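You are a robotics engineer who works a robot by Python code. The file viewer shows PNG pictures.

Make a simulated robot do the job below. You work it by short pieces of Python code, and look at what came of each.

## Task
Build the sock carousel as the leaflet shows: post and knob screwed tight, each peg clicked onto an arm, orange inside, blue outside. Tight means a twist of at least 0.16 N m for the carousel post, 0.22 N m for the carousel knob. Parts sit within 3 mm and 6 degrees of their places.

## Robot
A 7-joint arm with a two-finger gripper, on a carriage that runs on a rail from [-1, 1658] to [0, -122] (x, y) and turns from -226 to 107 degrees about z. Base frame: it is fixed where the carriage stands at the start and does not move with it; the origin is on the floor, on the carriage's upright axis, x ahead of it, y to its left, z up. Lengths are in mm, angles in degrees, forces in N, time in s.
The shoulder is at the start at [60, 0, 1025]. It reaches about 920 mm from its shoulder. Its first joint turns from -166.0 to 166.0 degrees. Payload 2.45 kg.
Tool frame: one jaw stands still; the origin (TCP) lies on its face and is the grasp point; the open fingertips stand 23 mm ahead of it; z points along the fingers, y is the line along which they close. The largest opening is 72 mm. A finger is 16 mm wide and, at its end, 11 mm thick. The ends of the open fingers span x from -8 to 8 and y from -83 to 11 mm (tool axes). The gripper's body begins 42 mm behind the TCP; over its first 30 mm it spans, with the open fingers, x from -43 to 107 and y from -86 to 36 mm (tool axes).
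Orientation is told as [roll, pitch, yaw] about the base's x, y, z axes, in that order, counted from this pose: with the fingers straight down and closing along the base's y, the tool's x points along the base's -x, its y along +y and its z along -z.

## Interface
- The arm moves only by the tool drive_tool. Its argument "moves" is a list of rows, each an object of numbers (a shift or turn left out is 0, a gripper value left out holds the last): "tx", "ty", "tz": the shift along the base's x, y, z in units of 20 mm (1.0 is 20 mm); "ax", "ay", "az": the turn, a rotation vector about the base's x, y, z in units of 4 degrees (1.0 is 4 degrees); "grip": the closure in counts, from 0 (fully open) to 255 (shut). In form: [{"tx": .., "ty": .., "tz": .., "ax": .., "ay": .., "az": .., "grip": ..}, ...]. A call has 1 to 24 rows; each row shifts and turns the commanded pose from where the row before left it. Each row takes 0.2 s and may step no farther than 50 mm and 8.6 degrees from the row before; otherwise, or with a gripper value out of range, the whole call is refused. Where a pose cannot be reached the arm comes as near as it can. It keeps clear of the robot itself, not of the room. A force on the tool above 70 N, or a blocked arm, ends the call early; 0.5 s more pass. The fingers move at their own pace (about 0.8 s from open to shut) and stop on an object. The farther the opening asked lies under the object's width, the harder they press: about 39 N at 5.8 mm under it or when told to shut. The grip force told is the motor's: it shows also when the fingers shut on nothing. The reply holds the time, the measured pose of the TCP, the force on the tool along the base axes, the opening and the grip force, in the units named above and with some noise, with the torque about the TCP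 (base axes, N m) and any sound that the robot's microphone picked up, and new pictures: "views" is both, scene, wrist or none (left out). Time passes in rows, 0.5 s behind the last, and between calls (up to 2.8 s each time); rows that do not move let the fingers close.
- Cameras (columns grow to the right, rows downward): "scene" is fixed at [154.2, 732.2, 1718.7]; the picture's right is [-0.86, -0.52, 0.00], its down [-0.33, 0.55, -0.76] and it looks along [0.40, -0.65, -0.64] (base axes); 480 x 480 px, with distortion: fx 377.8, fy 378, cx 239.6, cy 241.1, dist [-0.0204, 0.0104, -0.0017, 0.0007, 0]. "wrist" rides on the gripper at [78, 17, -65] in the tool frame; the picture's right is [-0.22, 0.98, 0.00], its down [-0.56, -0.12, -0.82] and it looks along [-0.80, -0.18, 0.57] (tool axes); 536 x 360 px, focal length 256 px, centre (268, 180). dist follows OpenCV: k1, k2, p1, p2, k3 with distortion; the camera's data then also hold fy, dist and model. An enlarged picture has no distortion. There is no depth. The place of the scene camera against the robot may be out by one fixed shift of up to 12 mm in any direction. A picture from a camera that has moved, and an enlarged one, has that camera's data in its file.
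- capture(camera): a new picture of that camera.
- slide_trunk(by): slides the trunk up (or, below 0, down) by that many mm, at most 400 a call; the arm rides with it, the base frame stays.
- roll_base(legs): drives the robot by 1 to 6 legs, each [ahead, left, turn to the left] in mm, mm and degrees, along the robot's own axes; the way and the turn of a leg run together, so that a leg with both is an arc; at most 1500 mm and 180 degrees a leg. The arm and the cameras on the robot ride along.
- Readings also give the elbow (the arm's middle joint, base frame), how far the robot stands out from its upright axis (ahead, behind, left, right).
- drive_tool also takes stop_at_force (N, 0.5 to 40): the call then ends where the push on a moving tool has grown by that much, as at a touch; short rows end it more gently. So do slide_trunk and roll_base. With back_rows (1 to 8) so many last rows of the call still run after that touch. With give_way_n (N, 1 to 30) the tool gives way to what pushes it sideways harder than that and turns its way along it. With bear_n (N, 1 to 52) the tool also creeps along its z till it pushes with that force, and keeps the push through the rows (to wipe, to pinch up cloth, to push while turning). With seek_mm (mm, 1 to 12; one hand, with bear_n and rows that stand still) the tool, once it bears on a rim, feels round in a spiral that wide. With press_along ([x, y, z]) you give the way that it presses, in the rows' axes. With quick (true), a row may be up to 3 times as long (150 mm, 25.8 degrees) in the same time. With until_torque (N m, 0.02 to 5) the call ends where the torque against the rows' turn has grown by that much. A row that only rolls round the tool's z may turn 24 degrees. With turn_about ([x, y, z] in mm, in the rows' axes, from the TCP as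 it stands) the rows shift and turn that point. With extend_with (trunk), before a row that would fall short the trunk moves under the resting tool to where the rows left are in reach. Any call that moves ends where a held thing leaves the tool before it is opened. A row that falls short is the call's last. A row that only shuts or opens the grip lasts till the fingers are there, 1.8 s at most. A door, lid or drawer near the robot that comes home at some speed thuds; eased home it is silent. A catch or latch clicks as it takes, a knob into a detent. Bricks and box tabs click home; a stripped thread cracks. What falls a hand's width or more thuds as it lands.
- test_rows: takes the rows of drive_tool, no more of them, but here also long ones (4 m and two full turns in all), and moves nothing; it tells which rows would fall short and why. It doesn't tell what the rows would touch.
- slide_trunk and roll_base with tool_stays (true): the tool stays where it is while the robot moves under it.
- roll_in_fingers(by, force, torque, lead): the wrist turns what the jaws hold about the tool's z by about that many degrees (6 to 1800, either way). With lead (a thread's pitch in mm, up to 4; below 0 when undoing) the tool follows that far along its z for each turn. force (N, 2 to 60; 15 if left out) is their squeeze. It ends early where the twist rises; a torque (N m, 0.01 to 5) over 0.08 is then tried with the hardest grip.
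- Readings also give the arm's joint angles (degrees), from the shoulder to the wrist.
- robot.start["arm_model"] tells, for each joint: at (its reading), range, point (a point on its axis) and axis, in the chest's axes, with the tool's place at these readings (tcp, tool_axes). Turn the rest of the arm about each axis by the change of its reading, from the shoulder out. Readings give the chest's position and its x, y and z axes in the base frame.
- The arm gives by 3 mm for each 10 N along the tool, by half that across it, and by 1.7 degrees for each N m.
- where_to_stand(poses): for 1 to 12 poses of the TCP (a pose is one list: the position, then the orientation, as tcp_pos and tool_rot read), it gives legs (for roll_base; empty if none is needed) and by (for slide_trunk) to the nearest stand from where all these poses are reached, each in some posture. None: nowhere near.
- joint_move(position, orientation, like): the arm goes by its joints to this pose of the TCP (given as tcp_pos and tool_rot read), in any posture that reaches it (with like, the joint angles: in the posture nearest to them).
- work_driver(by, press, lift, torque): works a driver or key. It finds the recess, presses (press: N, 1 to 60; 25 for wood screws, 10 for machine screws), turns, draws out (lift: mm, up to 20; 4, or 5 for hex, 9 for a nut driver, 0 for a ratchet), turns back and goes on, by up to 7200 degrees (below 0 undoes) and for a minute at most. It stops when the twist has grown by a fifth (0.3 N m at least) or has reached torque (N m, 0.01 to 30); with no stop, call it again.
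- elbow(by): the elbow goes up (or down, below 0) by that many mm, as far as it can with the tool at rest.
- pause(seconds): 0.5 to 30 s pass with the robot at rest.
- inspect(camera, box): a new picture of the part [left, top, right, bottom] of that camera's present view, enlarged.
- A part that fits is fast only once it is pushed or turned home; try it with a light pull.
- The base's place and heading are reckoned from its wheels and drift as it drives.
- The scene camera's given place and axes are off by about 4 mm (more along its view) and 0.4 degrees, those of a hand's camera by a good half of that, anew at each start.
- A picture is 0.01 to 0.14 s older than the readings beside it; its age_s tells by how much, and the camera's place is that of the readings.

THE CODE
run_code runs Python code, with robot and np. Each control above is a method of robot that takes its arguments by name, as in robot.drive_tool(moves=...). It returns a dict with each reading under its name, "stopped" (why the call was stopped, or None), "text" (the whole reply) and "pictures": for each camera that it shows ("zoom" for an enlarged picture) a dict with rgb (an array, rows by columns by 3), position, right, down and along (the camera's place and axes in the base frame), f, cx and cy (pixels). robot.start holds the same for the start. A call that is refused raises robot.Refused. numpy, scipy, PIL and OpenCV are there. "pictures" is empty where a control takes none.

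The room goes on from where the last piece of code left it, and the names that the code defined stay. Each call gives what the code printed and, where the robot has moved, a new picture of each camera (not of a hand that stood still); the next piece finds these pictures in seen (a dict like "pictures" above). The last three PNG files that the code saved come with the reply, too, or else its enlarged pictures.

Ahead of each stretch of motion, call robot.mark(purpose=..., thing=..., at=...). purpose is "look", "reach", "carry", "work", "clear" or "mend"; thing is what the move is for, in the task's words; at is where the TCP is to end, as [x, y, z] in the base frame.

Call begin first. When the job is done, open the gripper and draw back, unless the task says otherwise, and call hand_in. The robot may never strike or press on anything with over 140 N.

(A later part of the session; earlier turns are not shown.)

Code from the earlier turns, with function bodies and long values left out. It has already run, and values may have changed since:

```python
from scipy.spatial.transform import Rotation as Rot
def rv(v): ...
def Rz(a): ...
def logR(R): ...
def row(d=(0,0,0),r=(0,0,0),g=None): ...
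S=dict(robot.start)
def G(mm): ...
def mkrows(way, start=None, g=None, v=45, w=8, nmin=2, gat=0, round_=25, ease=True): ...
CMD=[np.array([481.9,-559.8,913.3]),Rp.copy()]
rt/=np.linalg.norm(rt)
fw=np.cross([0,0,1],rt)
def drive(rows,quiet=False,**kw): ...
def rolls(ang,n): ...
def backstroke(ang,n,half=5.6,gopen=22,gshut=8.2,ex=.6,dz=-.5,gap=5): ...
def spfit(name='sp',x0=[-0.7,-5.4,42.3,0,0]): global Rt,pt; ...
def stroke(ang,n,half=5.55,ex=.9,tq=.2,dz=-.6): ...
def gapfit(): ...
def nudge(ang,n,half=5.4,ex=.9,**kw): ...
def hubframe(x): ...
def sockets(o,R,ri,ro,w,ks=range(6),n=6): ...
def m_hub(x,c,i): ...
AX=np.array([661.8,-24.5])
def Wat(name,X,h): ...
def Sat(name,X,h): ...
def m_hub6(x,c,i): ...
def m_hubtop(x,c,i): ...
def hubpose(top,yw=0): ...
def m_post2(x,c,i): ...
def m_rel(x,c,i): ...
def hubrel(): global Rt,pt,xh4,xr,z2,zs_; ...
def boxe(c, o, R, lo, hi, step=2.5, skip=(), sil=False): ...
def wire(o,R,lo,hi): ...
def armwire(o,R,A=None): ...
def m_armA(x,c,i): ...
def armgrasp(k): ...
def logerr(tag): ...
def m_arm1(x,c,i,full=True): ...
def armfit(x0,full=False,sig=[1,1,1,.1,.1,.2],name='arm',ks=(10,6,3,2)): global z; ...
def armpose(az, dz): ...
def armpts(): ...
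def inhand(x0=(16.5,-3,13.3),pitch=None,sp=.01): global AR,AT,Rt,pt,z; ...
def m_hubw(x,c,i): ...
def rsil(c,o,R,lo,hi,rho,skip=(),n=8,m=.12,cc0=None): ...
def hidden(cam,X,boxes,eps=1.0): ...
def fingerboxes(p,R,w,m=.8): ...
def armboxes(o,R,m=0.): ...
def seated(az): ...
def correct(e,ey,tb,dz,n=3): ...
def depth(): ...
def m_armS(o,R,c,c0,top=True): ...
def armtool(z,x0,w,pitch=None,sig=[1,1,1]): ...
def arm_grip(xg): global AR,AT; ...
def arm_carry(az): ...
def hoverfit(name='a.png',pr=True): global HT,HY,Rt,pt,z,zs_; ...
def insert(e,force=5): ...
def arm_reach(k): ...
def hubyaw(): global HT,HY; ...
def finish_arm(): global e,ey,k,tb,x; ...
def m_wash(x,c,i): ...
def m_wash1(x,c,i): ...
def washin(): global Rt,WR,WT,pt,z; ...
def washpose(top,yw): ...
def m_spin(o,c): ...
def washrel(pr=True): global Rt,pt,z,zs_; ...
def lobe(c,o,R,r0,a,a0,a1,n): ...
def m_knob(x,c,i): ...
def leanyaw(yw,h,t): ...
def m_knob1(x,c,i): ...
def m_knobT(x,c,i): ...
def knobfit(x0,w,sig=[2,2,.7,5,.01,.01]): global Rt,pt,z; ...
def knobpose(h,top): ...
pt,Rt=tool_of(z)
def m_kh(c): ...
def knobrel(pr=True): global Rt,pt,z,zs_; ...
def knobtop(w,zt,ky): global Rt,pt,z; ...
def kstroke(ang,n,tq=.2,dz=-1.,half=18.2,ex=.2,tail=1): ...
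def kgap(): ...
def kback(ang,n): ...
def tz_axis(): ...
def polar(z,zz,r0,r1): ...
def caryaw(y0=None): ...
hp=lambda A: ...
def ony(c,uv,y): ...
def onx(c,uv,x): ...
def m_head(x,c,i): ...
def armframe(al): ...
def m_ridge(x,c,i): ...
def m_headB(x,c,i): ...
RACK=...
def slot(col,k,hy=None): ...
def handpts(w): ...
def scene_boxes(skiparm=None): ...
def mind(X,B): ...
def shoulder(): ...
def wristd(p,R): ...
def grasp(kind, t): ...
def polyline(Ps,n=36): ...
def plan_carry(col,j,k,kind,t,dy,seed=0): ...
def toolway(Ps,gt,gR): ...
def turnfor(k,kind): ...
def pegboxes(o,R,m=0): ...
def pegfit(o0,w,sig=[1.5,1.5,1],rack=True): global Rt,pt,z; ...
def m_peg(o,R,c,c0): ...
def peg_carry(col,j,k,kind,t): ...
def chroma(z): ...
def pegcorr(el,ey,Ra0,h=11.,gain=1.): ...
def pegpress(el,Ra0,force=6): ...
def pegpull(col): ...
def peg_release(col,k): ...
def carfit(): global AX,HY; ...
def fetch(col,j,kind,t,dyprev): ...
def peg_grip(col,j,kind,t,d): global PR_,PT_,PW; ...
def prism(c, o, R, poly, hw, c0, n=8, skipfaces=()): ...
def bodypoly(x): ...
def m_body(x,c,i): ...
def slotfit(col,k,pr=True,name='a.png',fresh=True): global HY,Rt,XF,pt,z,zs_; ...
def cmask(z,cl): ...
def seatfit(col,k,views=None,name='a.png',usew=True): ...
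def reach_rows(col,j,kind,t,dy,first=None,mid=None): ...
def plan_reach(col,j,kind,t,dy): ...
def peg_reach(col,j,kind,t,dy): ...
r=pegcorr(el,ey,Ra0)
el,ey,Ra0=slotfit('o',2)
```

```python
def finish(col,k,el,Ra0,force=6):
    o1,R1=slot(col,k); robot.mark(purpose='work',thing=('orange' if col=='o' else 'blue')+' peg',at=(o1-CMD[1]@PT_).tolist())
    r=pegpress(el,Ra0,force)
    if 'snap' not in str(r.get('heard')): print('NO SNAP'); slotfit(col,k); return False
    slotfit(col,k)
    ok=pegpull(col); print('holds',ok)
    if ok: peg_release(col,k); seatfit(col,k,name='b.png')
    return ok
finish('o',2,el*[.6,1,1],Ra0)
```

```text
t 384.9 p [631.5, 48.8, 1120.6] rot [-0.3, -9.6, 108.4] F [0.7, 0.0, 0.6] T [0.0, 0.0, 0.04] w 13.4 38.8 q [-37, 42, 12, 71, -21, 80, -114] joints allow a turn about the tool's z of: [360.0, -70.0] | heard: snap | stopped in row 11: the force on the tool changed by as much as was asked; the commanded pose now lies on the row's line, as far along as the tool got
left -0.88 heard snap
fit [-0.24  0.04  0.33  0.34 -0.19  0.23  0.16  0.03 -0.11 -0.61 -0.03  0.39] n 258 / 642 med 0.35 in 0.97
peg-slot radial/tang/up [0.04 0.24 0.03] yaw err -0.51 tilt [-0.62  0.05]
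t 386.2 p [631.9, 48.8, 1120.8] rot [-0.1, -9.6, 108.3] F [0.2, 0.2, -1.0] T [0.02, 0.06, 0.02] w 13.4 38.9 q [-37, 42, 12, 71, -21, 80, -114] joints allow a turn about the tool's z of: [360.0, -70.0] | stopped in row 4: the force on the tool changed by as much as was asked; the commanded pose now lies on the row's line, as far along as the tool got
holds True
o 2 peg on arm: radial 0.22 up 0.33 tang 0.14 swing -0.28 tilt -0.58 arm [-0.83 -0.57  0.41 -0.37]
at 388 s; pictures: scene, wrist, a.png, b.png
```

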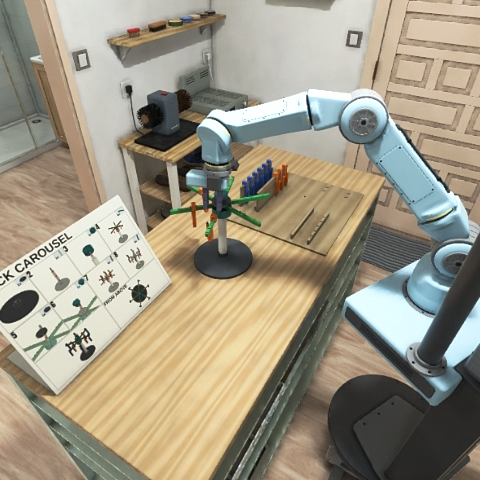

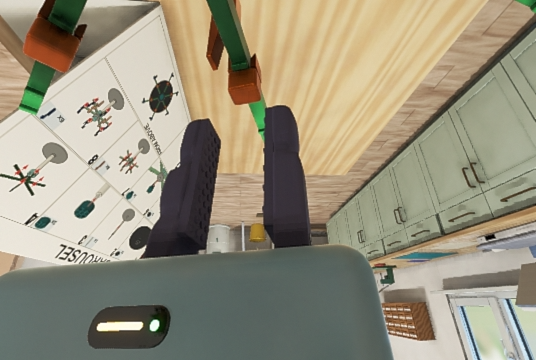

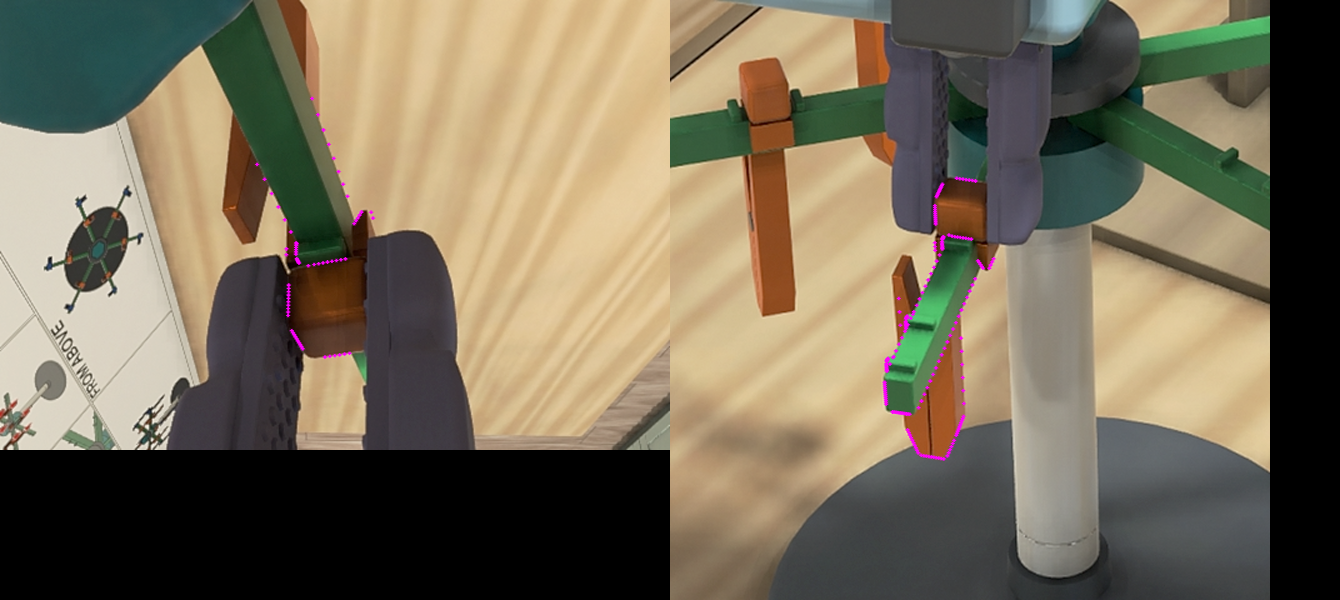

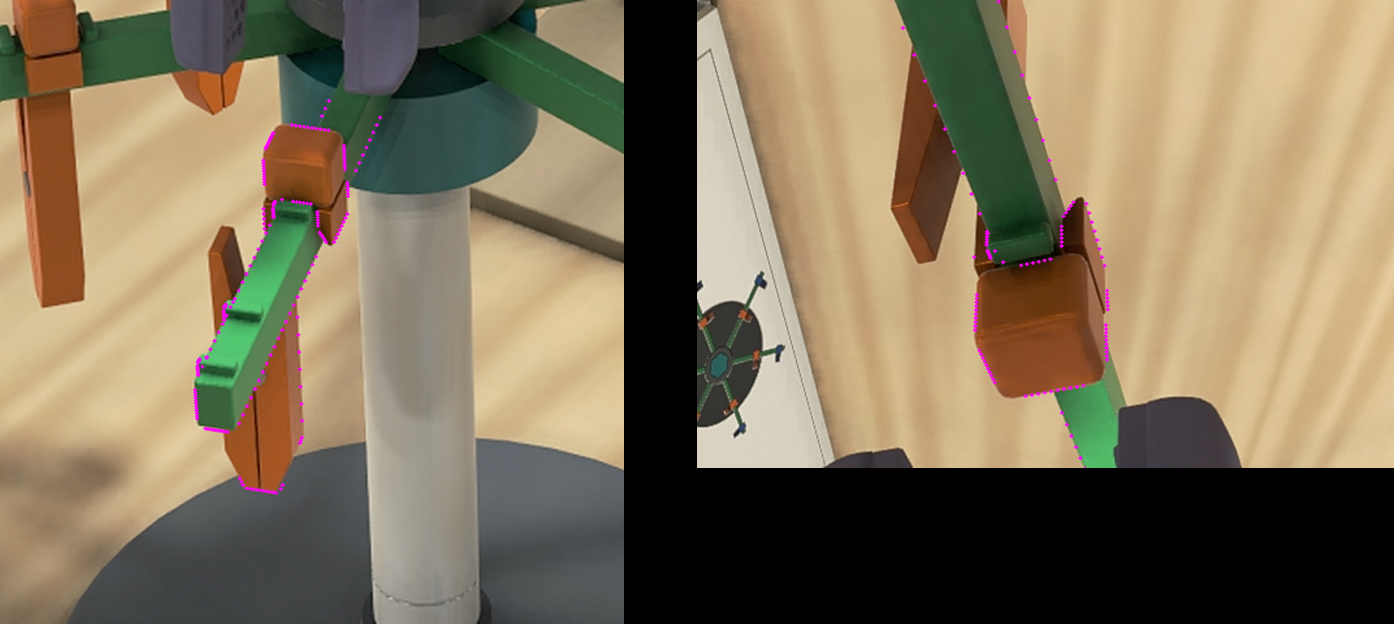

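```python
x=seatfit('o',1,name='c.png')
fetch('o',3,'across',10,turnfor(2,'across'))
```

```text
o 1 peg on arm: radial 0.57 up 0.17 tang 0.11 swing -0.60 tilt -0.31 arm [-0.99 -0.93  0.14 -0.43]
return vias [634, -10, 1186, 661, -231, 1125, 19, 109]
rows 21 clear 22 wrist 698
t 392.4 p [695.5, -428.4, 996.6] rot [0.0, -9.6, -90.0] F [-0.1, 0.1, -0.5] T [0.0, -0.02, 0.01] w 24.7 0.2 q [-22, 67, -43, 50, 10, 80, 30] joints allow a turn about the tool's z of: [160.0, -230.0]
   err down [-1.42 -1.45  1.06  0.35 -0.04  0.09]
fit [ 686.   -430.41  974.25] n 55 / 93 med 0.75 in 0.56
peg offset from ideal grasp [-2.67  2.15 -0.51]
t 393.8 p [693.0, -426.7, 996.7] rot [-0.1, -9.6, -90.0] F [-3.0, 0.4, 0.0] T [0.03, 0.08, -0.05] w 13.7 39.1 q [-22, 67, -43, 52, 10, 80, 30] mean force: [-1.8, -0.09, 0.33] | joints allow a turn about the tool's z of: [170.0, -230.0]
fit [ 687.15 -429.94  975.11] n 46 / 93 med 0.28 in 0.83
peg in tool [ 1.63 -6.11 22.19] ideal [ 1.09 -7.3  22.7 ]
fit [-11.66  -0.4    1.13] n 172 / 208 med 0.55 in 0.85
at 394 s; pictures: scene, wrist, c.png, a.png, b.png
```

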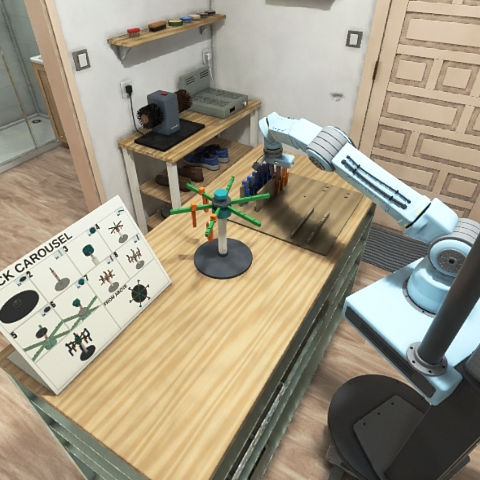

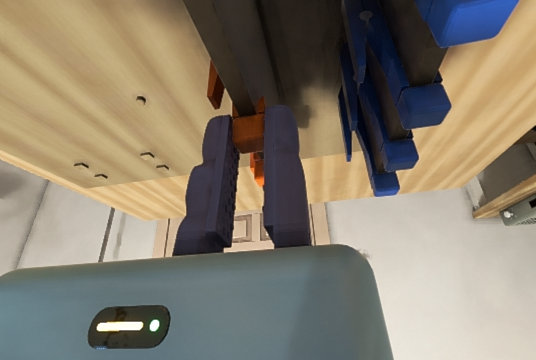

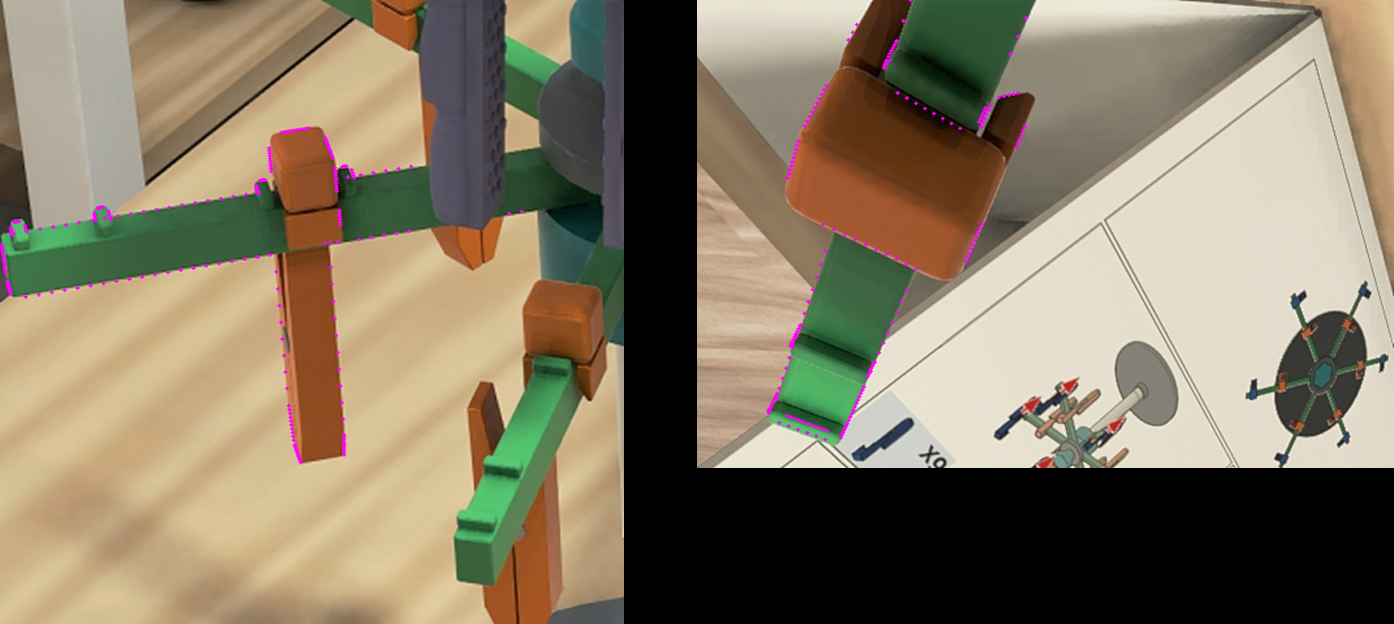

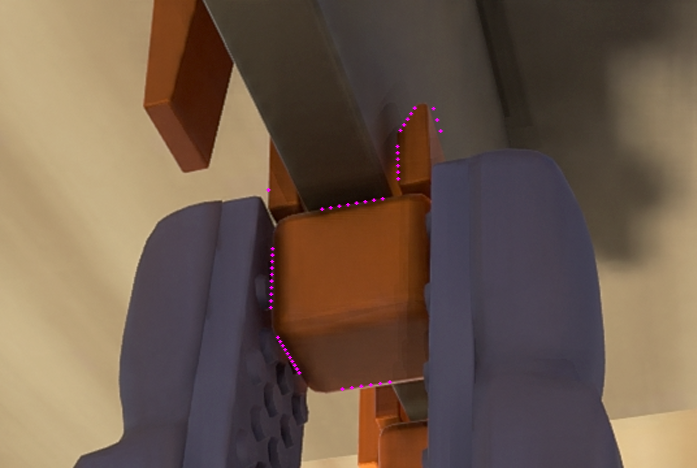

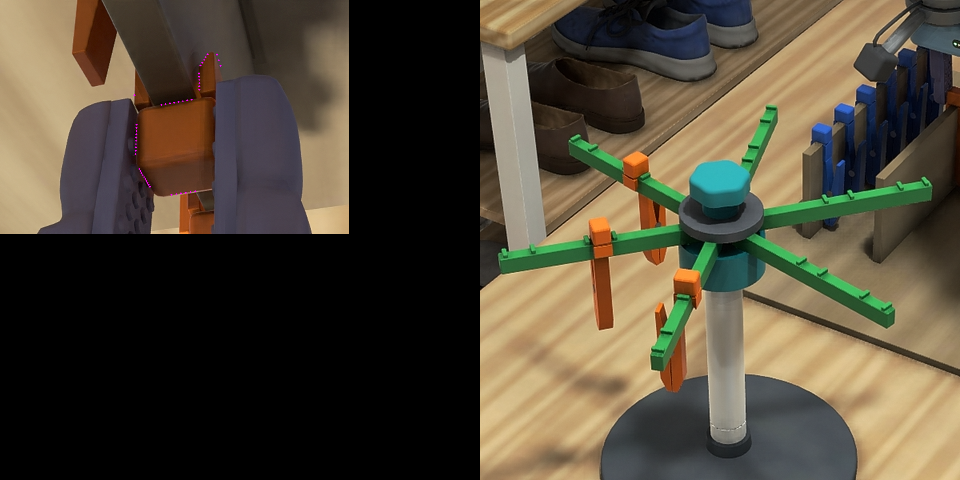

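```python
print(rt,fw,AX); AX=np.array(AX,float)+(rt*-.33+fw*.9)[:2]; print(AX)
peg_carry('o',3,3,'across',10); el,ey,Ra0=slotfit('o',3)
```

```text
[-0.86 -0.52 -0.  ] [ 0.52 -0.86  0.  ] [661.8 -24.5]
[662.55 -25.1 ]
o 3 -> 3 across 10 turn -102 len 537 clear 16 wrist 686 vias [628, -207, 1172, 604, -38, 1216, 596, 7, 1189]
rows 21 clear 17 wrist 689
t 398.1 p [583.1, -15.7, 1134.7] rot [0.3, -9.5, 168.6] F [-0.2, 0.7, -0.5] T [0.01, 0.03, 0.0] w 13.7 39.3 q [-78, 62, -84, 80, 16, 122, 120] joints allow a turn about the tool's z of: [90.0, -360.0]
   err hover [-1.32 -2.78  0.93 -0.3  -0.09  0.31]
fit [-0.26 -0.21  0.28  0.09 -0.12 -0.03  0.3   0.09  0.76 -1.9   0.51  0.22] n 284 / 634 med 0.4 in 0.94
peg-slot radial/tang/up [ 1.2   0.53 12.43] yaw err 0.19 tilt [0.06 0.65]
at 398 s; pictures: scene, wrist, a.png
```

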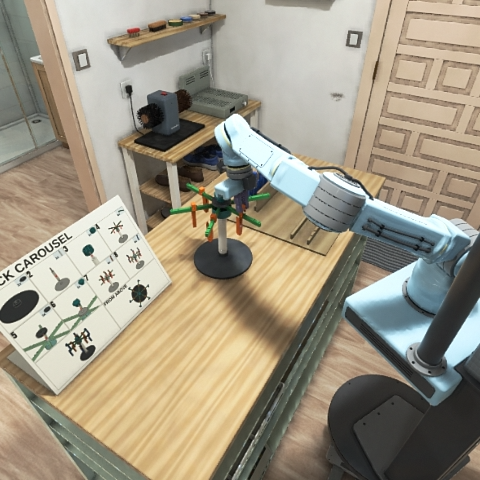

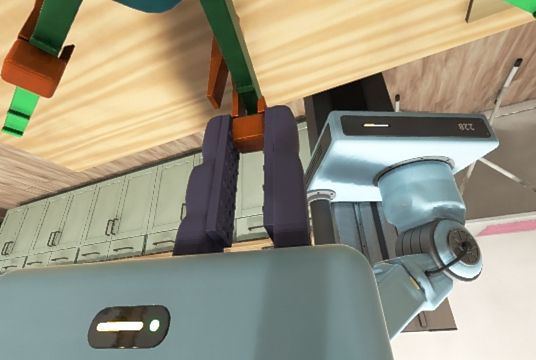

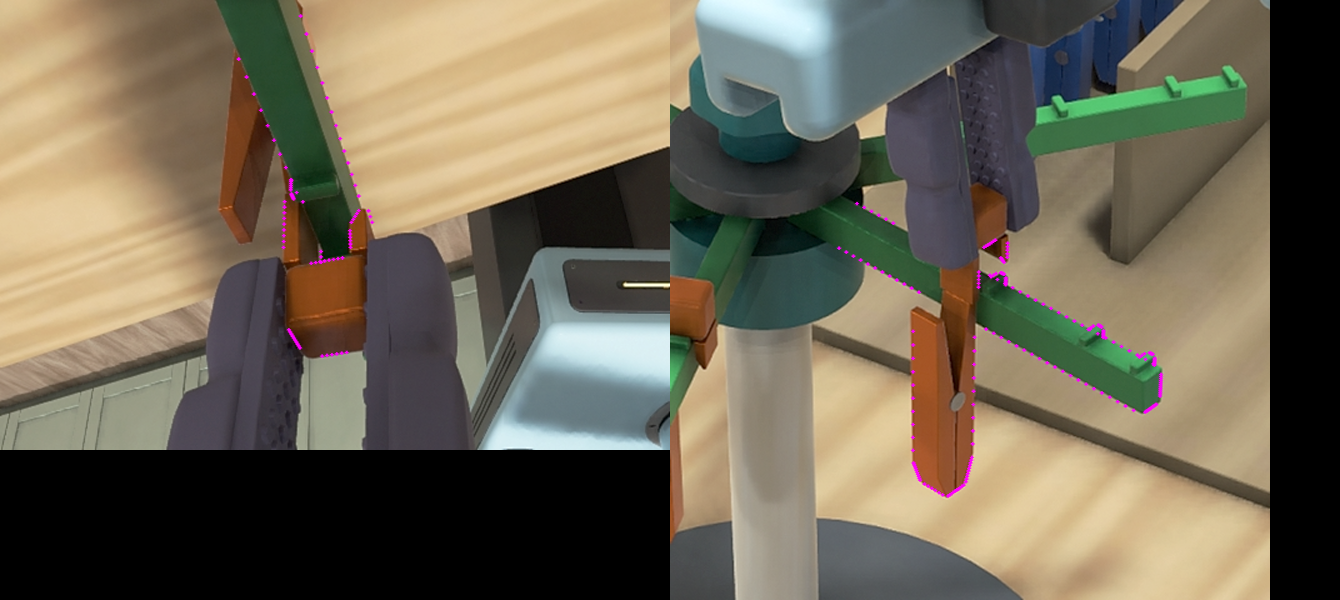

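```python
r=pegcorr(el,ey,Ra0); logerr('corr'); print(r.get('heard'),S['force'])
el,ey,Ra0=slotfit('o',3)
```

```text
err corr [ 1.19 -3.02  0.97 -0.32 -0.14  0.3 ]
None [-0.3, 0.2, -0.2]
fit [-0.31 -0.1   0.27  0.11 -0.02 -0.35  0.23 -0.68  0.48 -1.45  0.42  0.27] n 272 / 634 med 0.44 in 0.96
peg-slot radial/tang/up [-1.88 -0.58 11.55] yaw err 0.15 tilt [0.03 0.62]
at 399 s; pictures: scene, wrist, a.png
```

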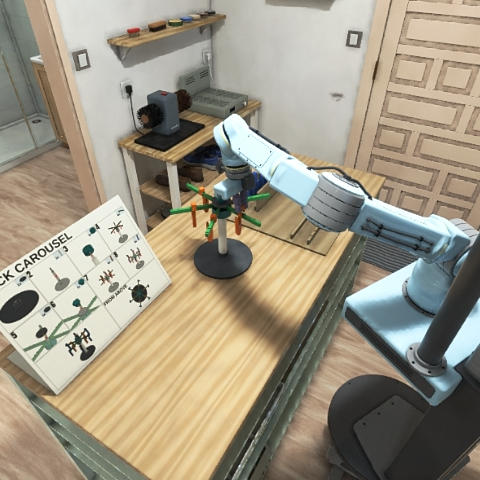

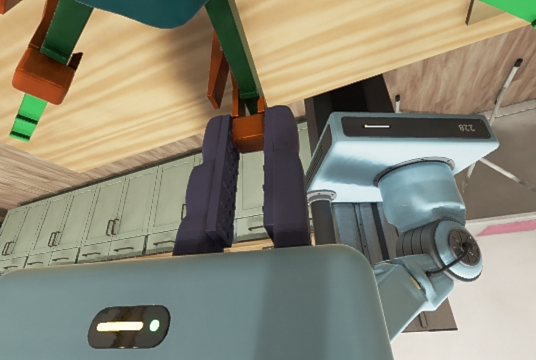

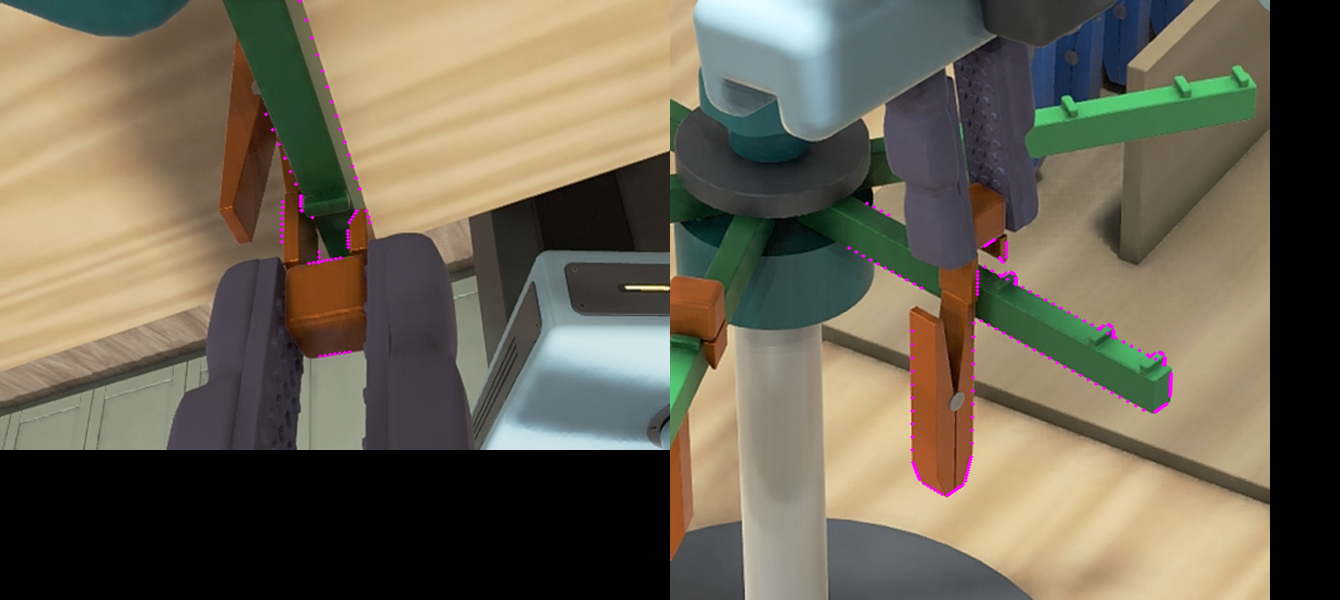

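```python
def peghalf(el,Ra0,h=5.5,gr=.6):
    d=Ra0@np.array([-el[0]*gr,(-el[1]-.1)*.8,0]); n=max(1,int(np.ceil((el[2]-h-1)/1.6)))
    r=drive([row(d*.7+[0,0,-1])]+[row(d*.3/n+[0,0,-(el[2]-h-1)/n])]*n,stop_at_force=4,quiet=True); print(r['stopped'],r.get('heard'),S['force']); logerr('half')
peghalf(el,Ra0); el,ey,Ra0=slotfit('o',3)
```

```text
None None [-0.2, -1.1, 0.1]
   err half [ 0.64 -1.43 -0.37 -0.28 -0.12  0.33]
fit [-0.31 -0.32  0.31  0.15 -0.08 -0.01  0.3  -1.08 -0.27 -1.25  0.35  0.26] n 248 / 634 med 0.4 in 0.95
peg-slot radial/tang/up [ 0.43 -0.27  4.27] yaw err 0.15 tilt [-0.    0.52]
at 401 s; pictures: scene, wrist, a.png
```

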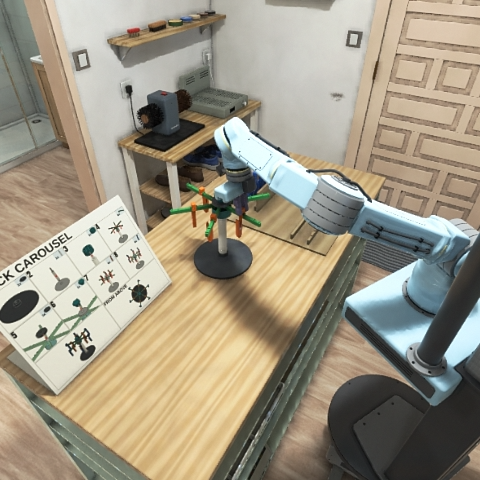

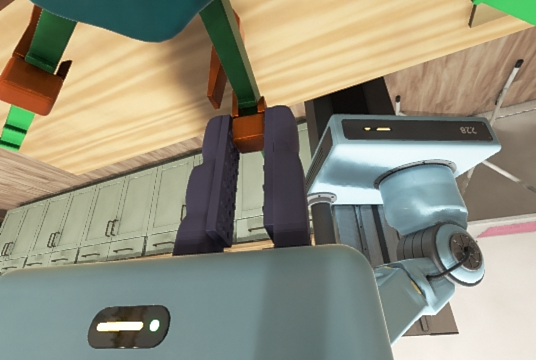

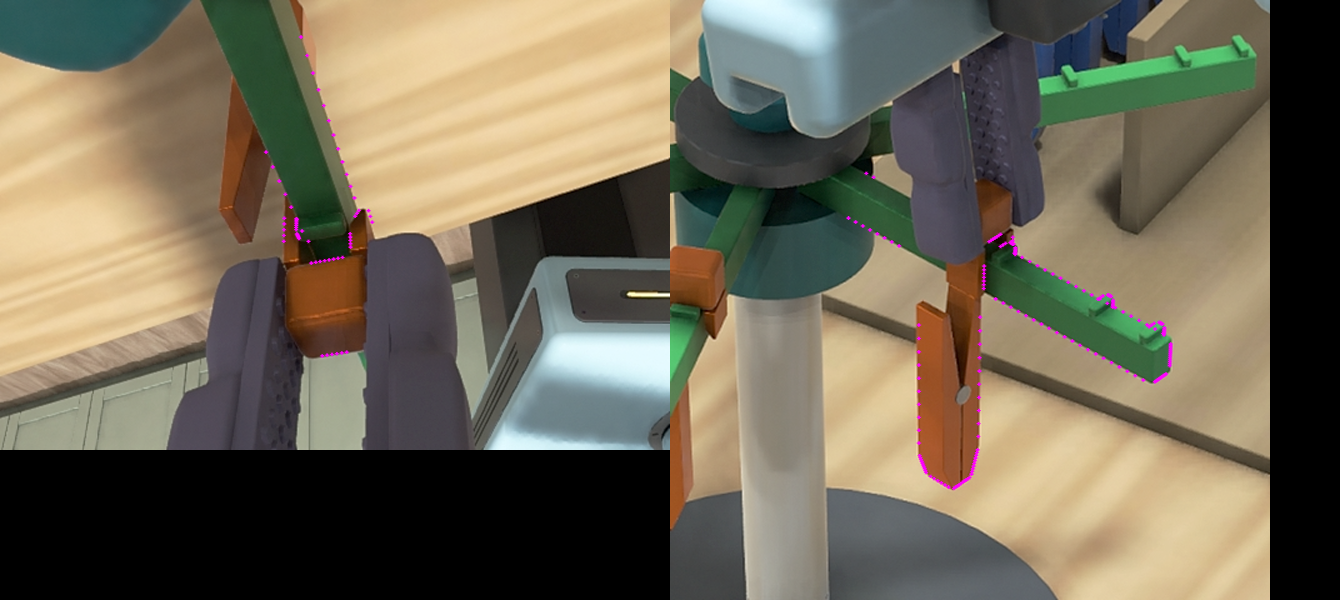

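```python
finish('o',3,el*[0,0,1]+[0,-.1,0],Ra0)
```

```text
t 402.6 p [584.2, -15.3, 1121.7] rot [0.4, -9.6, 168.6] F [0.0, -0.1, 0.7] T [-0.07, 0.01, 0.01] w 13.7 39.2 q [-78, 63, -84, 81, 17, 121, 121] joints allow a turn about the tool's z of: [90.0, -360.0] | heard: snap | stopped in row 7: the force on the tool changed by as much as was asked; the commanded pose now lies on the row's line, as far along as the tool got
left -0.33 heard snap
fit [ 0.2  -0.71 -0.14 -0.19 -0.16 -0.02  0.22  0.32  0.92 -1.6   0.55  0.25] n 246 / 634 med 0.35 in 0.99
peg-slot radial/tang/up [ 0.46  0.04 -0.15] yaw err 0.45 tilt [0.17 0.65]
t 404.2 p [584.2, -15.2, 1121.8] rot [0.4, -9.6, 168.5] F [0.2, -1.3, 0.1] T [-0.06, 0.04, -0.03] w 13.7 39.1 q [-78, 63, -84, 81, 17, 121, 121] joints allow a turn about the tool's z of: [90.0, -360.0] | stopped in row 5: the force on the tool changed by as much as was asked; the commanded pose now lies on the row's line, as far along as the tool got
holds True
o 3 peg on arm: radial 0.55 up 0.10 tang -0.01 swing -0.21 tilt -0.23 arm [-0.31 -0.92  0.22 -0.47]
at 406 s; pictures: scene, wrist, a.png, b.png
```

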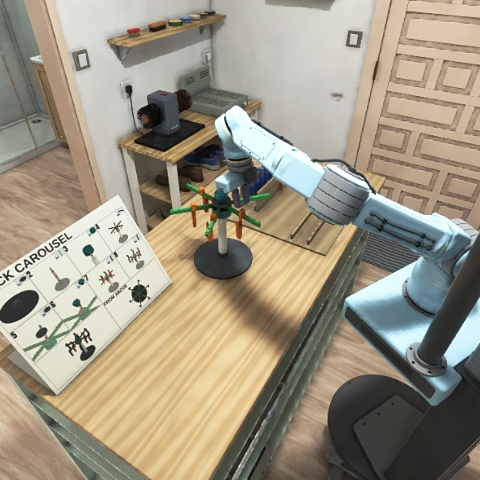

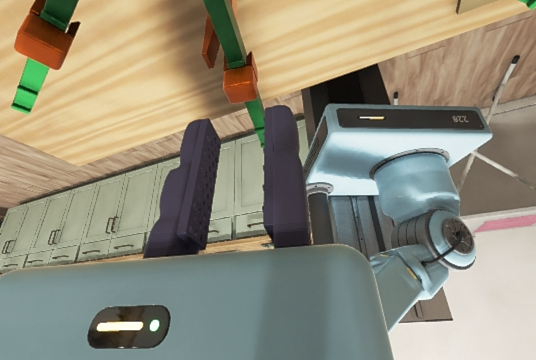

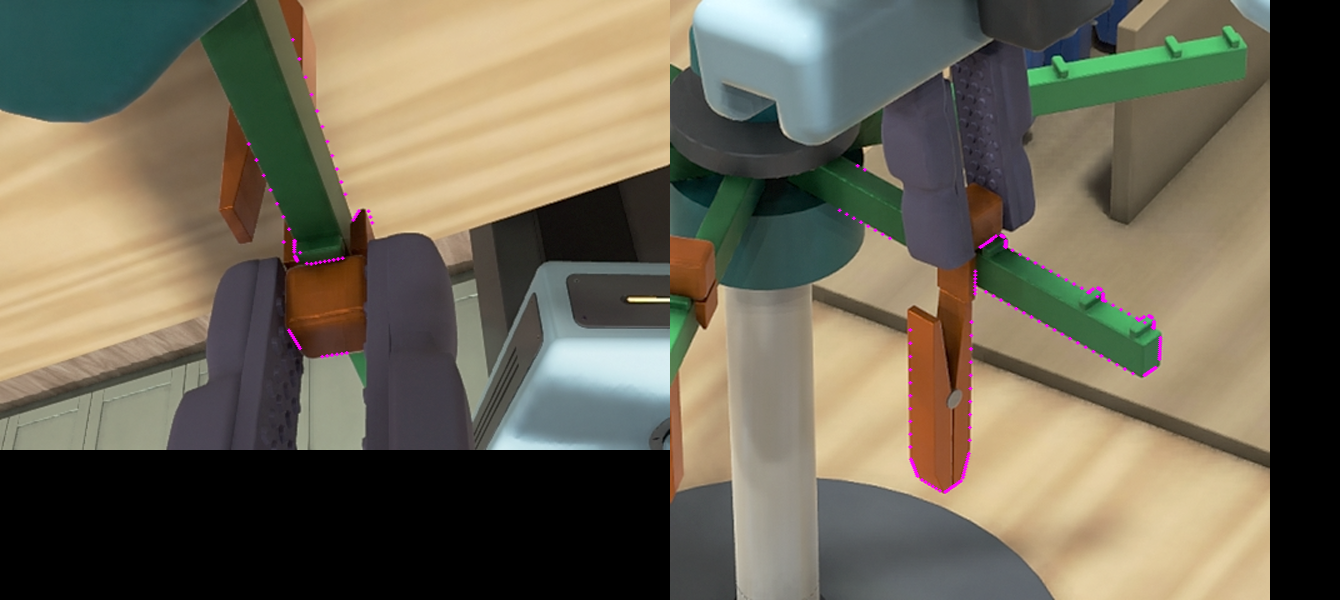

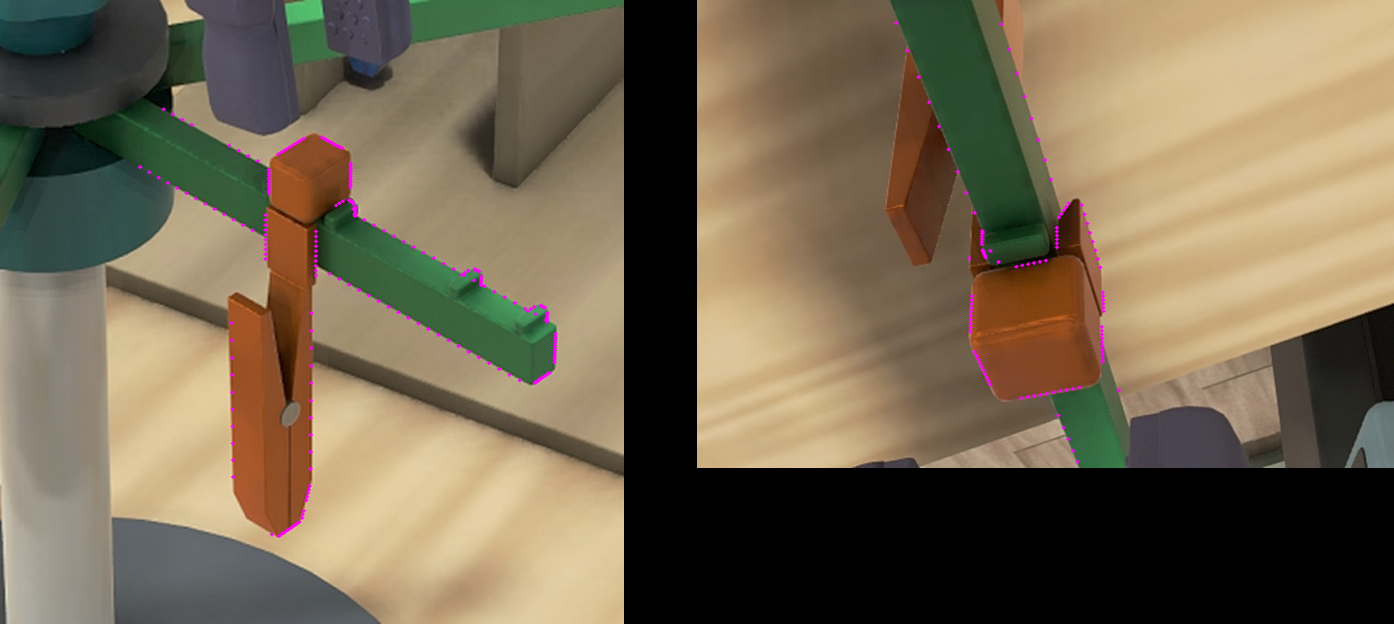

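```python
print('elbow',S['elbow'])
fetch('o',4,'across',10,turnfor(3,'across')); print('elbow',S['elbow'])
```

```text
elbow [312.4, 96.1, 1307.2]
return vias [594, -61, 1162, 632, -213, 1128, 24, 137]
rows 19 clear 20 wrist 711
t 409.9 p [698.3, -464.7, 997.0] rot [-0.1, -10.1, -90.2] F [-0.6, -0.2, 0.4] T [-0.01, 0.02, 0.01] w 24.9 0.0 q [-17, 71, -44, 42, 9, 86, 28] joints allow a turn about the tool's z of: [160.0, -220.0]
   err down [ 0.65  1.02  0.41 -0.1   0.13 -0.19]
fit [ 685.98 -468.71  974.77] n 59 / 93 med 0.26 in 0.73
peg offset from ideal grasp [-4.76 -0.64  0.66]
t 411.4 p [692.8, -465.8, 997.7] rot [-0.1, -10.1, -90.2] F [0.0, 0.2, 0.4] T [0.0, 0.05, 0.0] w 13.7 39.2 q [-17, 70, -44, 44, 9, 84, 28] mean force: [-0.03, 0.19, 0.04] | joints allow a turn about the tool's z of: [160.0, -220.0]
fit [ 686.74 -468.51  975.38] n 48 / 93 med 0.65 in 0.62
peg in tool [ 1.52 -5.82 22.69] ideal [ 1.09 -7.3  22.7 ]
fit [-11.74  -0.21  -0.05] n 164 / 208 med 0.47 in 0.87
elbow [430.7, -244.1, 1221.5]
at 411 s; pictures: scene, wrist, a.png, b.png
```

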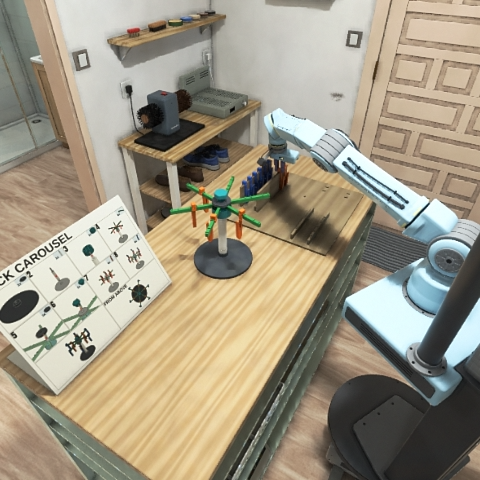

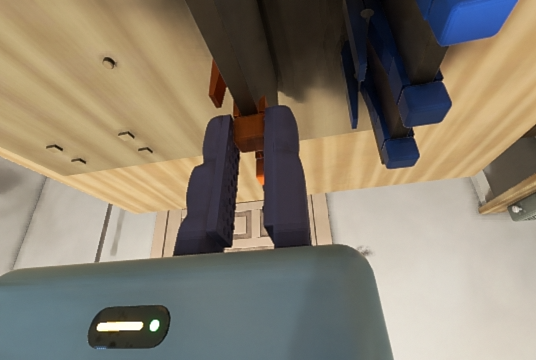

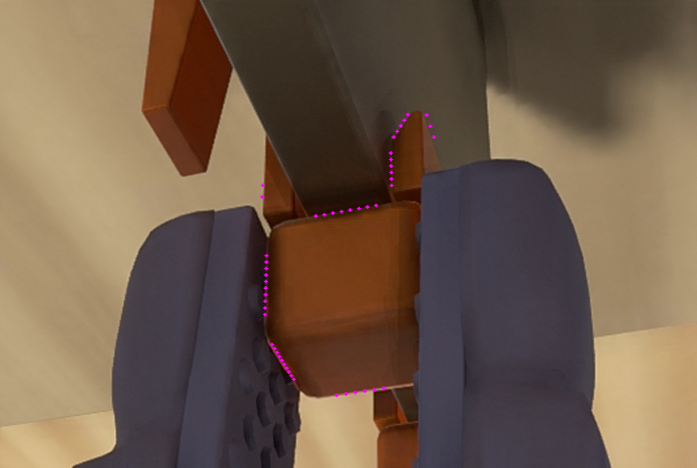

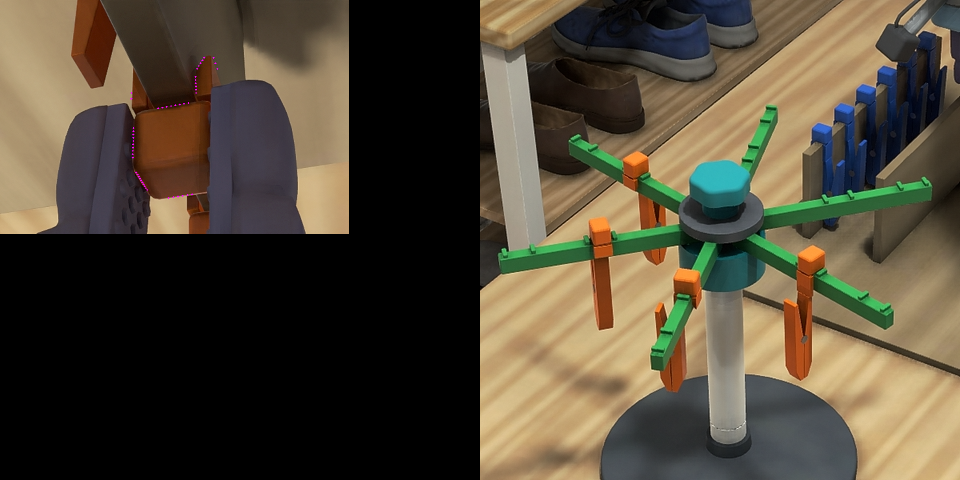

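```python
peg_carry('o',4,4,'across',10); el,ey,Ra0=slotfit('o',4)
```

```text
o 4 -> 4 across 10 turn -42 len 444 clear 17 wrist 701 vias [559, -196, 1120, 541, -134, 1133, 568, -98, 1131]
rows 20 clear 18 wrist 703
t 415.5 p [613.6, -84.5, 1134.6] rot [-0.4, -10.1, -131.9] F [0.4, 0.0, 0.6] T [0.02, -0.01, -0.01] w 13.7 38.9 q [-68, 52, -66, 76, 6, 102, 78] joints allow a turn about the tool's z of: [150.0, -300.0]
   err hover [ 0.63  0.83  0.25  0.16  0.26 -0.21]
fit [-0.11 -0.57  0.11  0.51 -0.28  0.08  0.25  0.22 -0.98 -1.   -0.33  0.06] n 263 / 621 med 0.38 in 0.96
peg-slot radial/tang/up [-0.03 -0.76 12.97] yaw err -0.73 tilt [-0.36 -0.38]
at 416 s; pictures: scene, wrist, a.png
```

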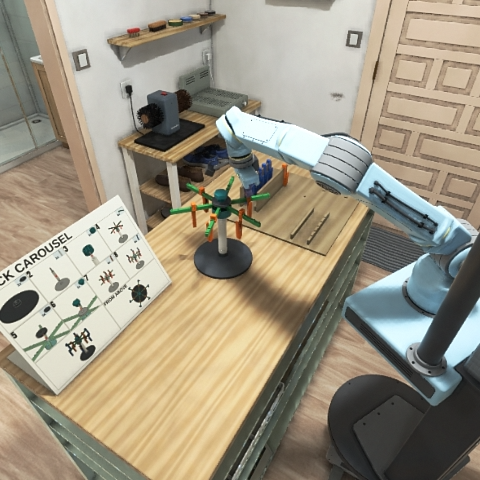

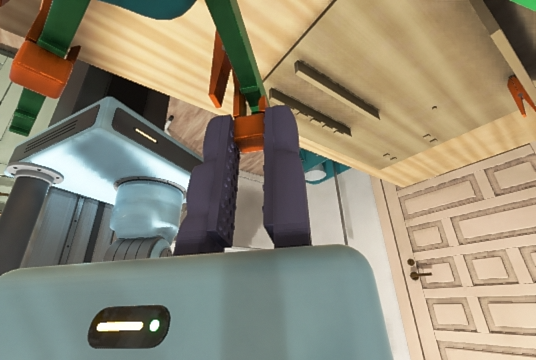

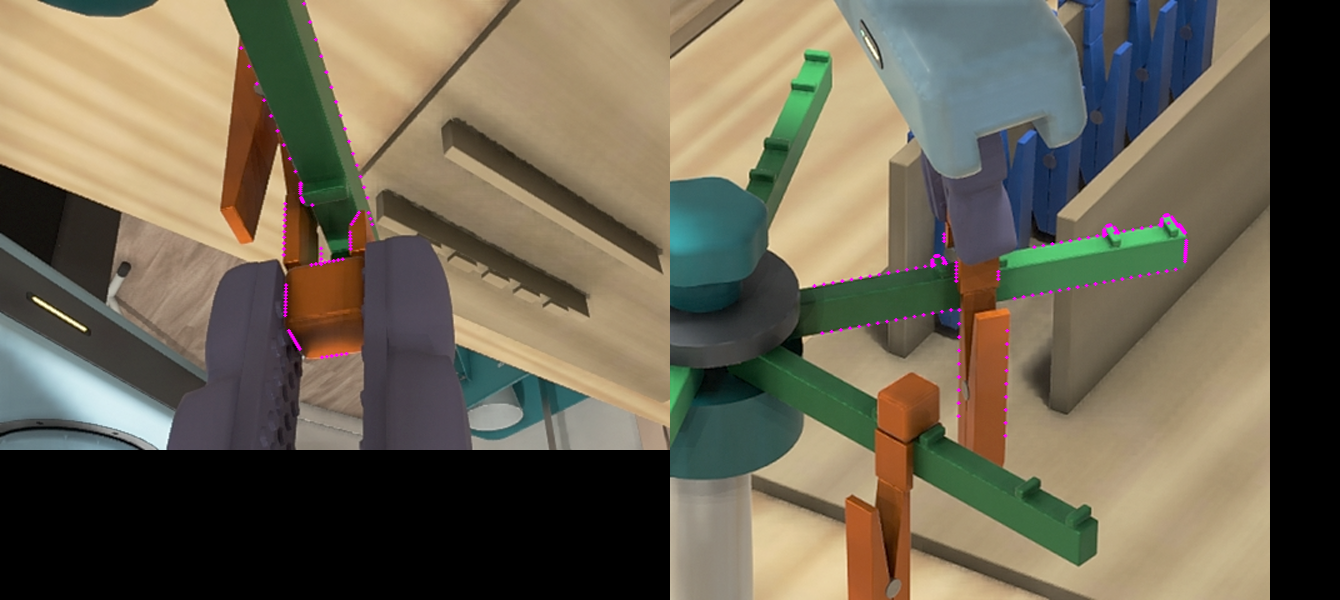

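```python
peghalf(el,Ra0); el,ey,Ra0=slotfit('o',4)
if abs(el[0])<.9 and abs(el[1])<1: finish('o',4,el*[.3,.3,1]+[0,-.1,0],Ra0)
```

```text
None None [0.2, -1.1, 1.0]
   err half [ 1.52  1.21  1.59  0.13  0.16 -0.09]
fit [-0.34 -1.19 -0.22 -0.15 -0.25  0.12  0.28 -1.23 -1.23  0.03 -0.38 -0.01] n 245 / 621 med 0.39 in 0.96
peg-slot radial/tang/up [ 0.48 -0.02  8.16] yaw err 0.06 tilt [-0.2  -0.39]
t 418.9 p [614.4, -84.7, 1121.3] rot [-0.1, -9.8, -131.8] F [0.9, -0.3, 1.1] T [0.0, 0.04, -0.03] w 13.7 39.4 q [-69, 53, -66, 77, 8, 99, 79] joints allow a turn about the tool's z of: [150.0, -300.0] | heard: snap | stopped in row 7: the force on the tool changed by as much as was asked; the commanded pose now lies on the row's line, as far along as the tool got
left 1.07 heard snap
fit [-0.23 -3.06 -0.29 -1.21 -0.32  0.1   0.24 -1.51 -0.32 -0.68 -0.16  0.07] n 232 / 621 med 0.31 in 0.96
peg-slot radial/tang/up [0.08 0.28 0.45] yaw err 1.12 tilt [-0.22  0.15]
t 420.1 p [614.4, -84.6, 1121.5] rot [-0.1, -9.8, -131.9] F [-0.5, 0.0, -0.9] T [-0.07, 0.05, -0.03] w 13.7 39.3 q [-69, 53, -66, 77, 8, 99, 79] joints allow a turn about the tool's z of: [150.0, -300.0] | stopped in row 3: the force on the tool changed by as much as was asked; the commanded pose now lies on the row's line, as far along as the tool got
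holds True
o 4 peg on arm: radial 0.12 up 0.81 tang 0.04 swing -0.33 tilt -0.12 arm [-0.   -2.65 -0.18 -1.05]
at 422 s; pictures: scene, wrist, a.png, b.png
```

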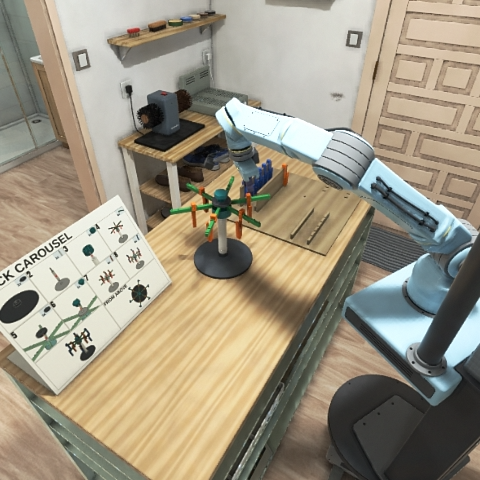

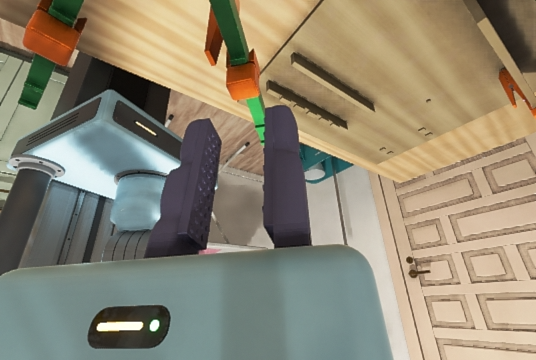

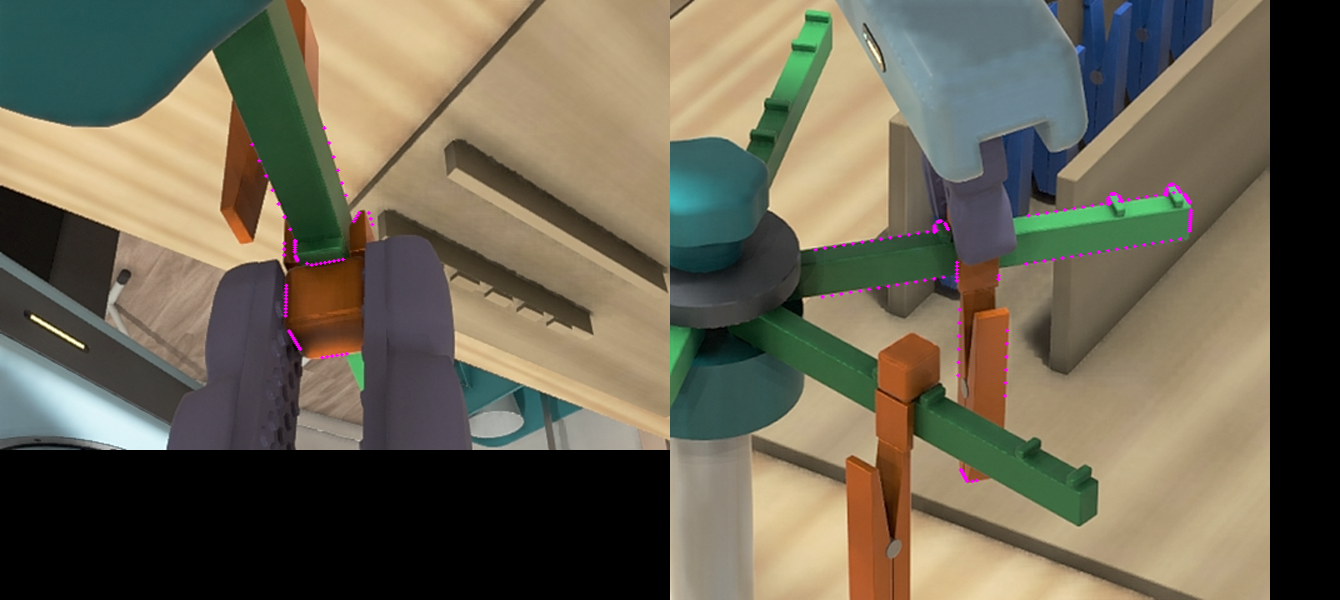

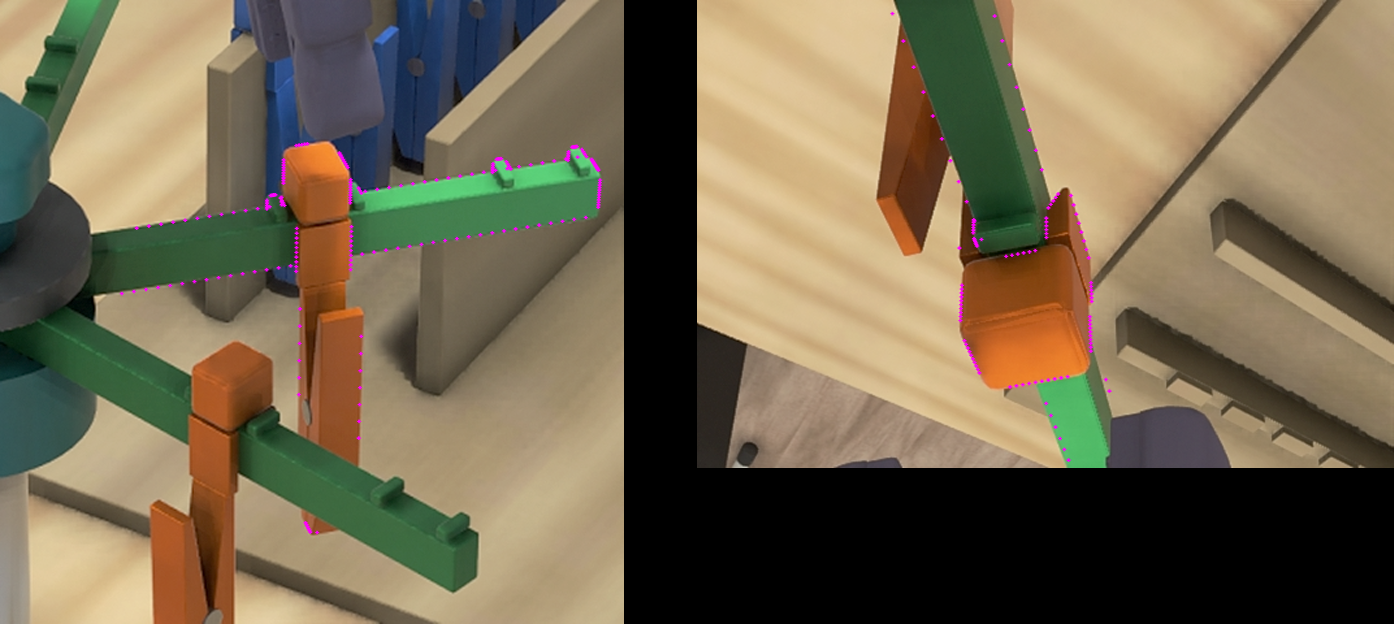

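```python
dyp=turnfor(4,'across'); carfit()
fetch('o',5,'across',16,dyp); print('elbow',S['elbow'])
```

```text
fit [-11.93  -0.12  -0.97] n 157 / 208 med 0.73 in 0.61
return vias [625, -131, 1158, 651, -276, 1123, 12, 140]
rows 17 clear 22 wrist 718
t 425.3 p [698.5, -503.5, 997.3] rot [-0.3, -16.0, -90.2] F [0.2, -0.4, -0.3] T [0.0, 0.02, -0.01] w 24.5 0.0 q [-14, 73, -45, 36, 6, 84, 30] joints allow a turn about the tool's z of: [160.0, -220.0]
   err down [ 0.62 -1.47  1.2  -0.03  0.26 -0.26]
fit [ 686.12 -507.61  974.62] n 66 / 93 med 0.61 in 0.7
peg offset from ideal grasp [-4.6   0.95 -0.28]
t 426.6 p [695.0, -502.6, 994.9] rot [-0.4, -16.1, -90.1] F [-0.5, 0.3, 0.5] T [0.0, 0.03, -0.01] w 13.7 38.8 q [-15, 72, -45, 40, 6, 82, 30] mean force: [-0.93, 0.13, 0.66] | joints allow a turn about the tool's z of: [160.0, -220.0]
fit [ 686.83 -505.91  975.28] n 32 / 93 med 0.23 in 0.72
peg in tool [ 2.41 -6.95 20.61] ideal [ 1.74 -7.3  22.56]
fit [-11.8   -0.07  -0.33] n 153 / 208 med 0.53 in 0.8
elbow [430.6, -263.1, 1203.7]
at 427 s; pictures: scene, wrist, a.png, b.png
```

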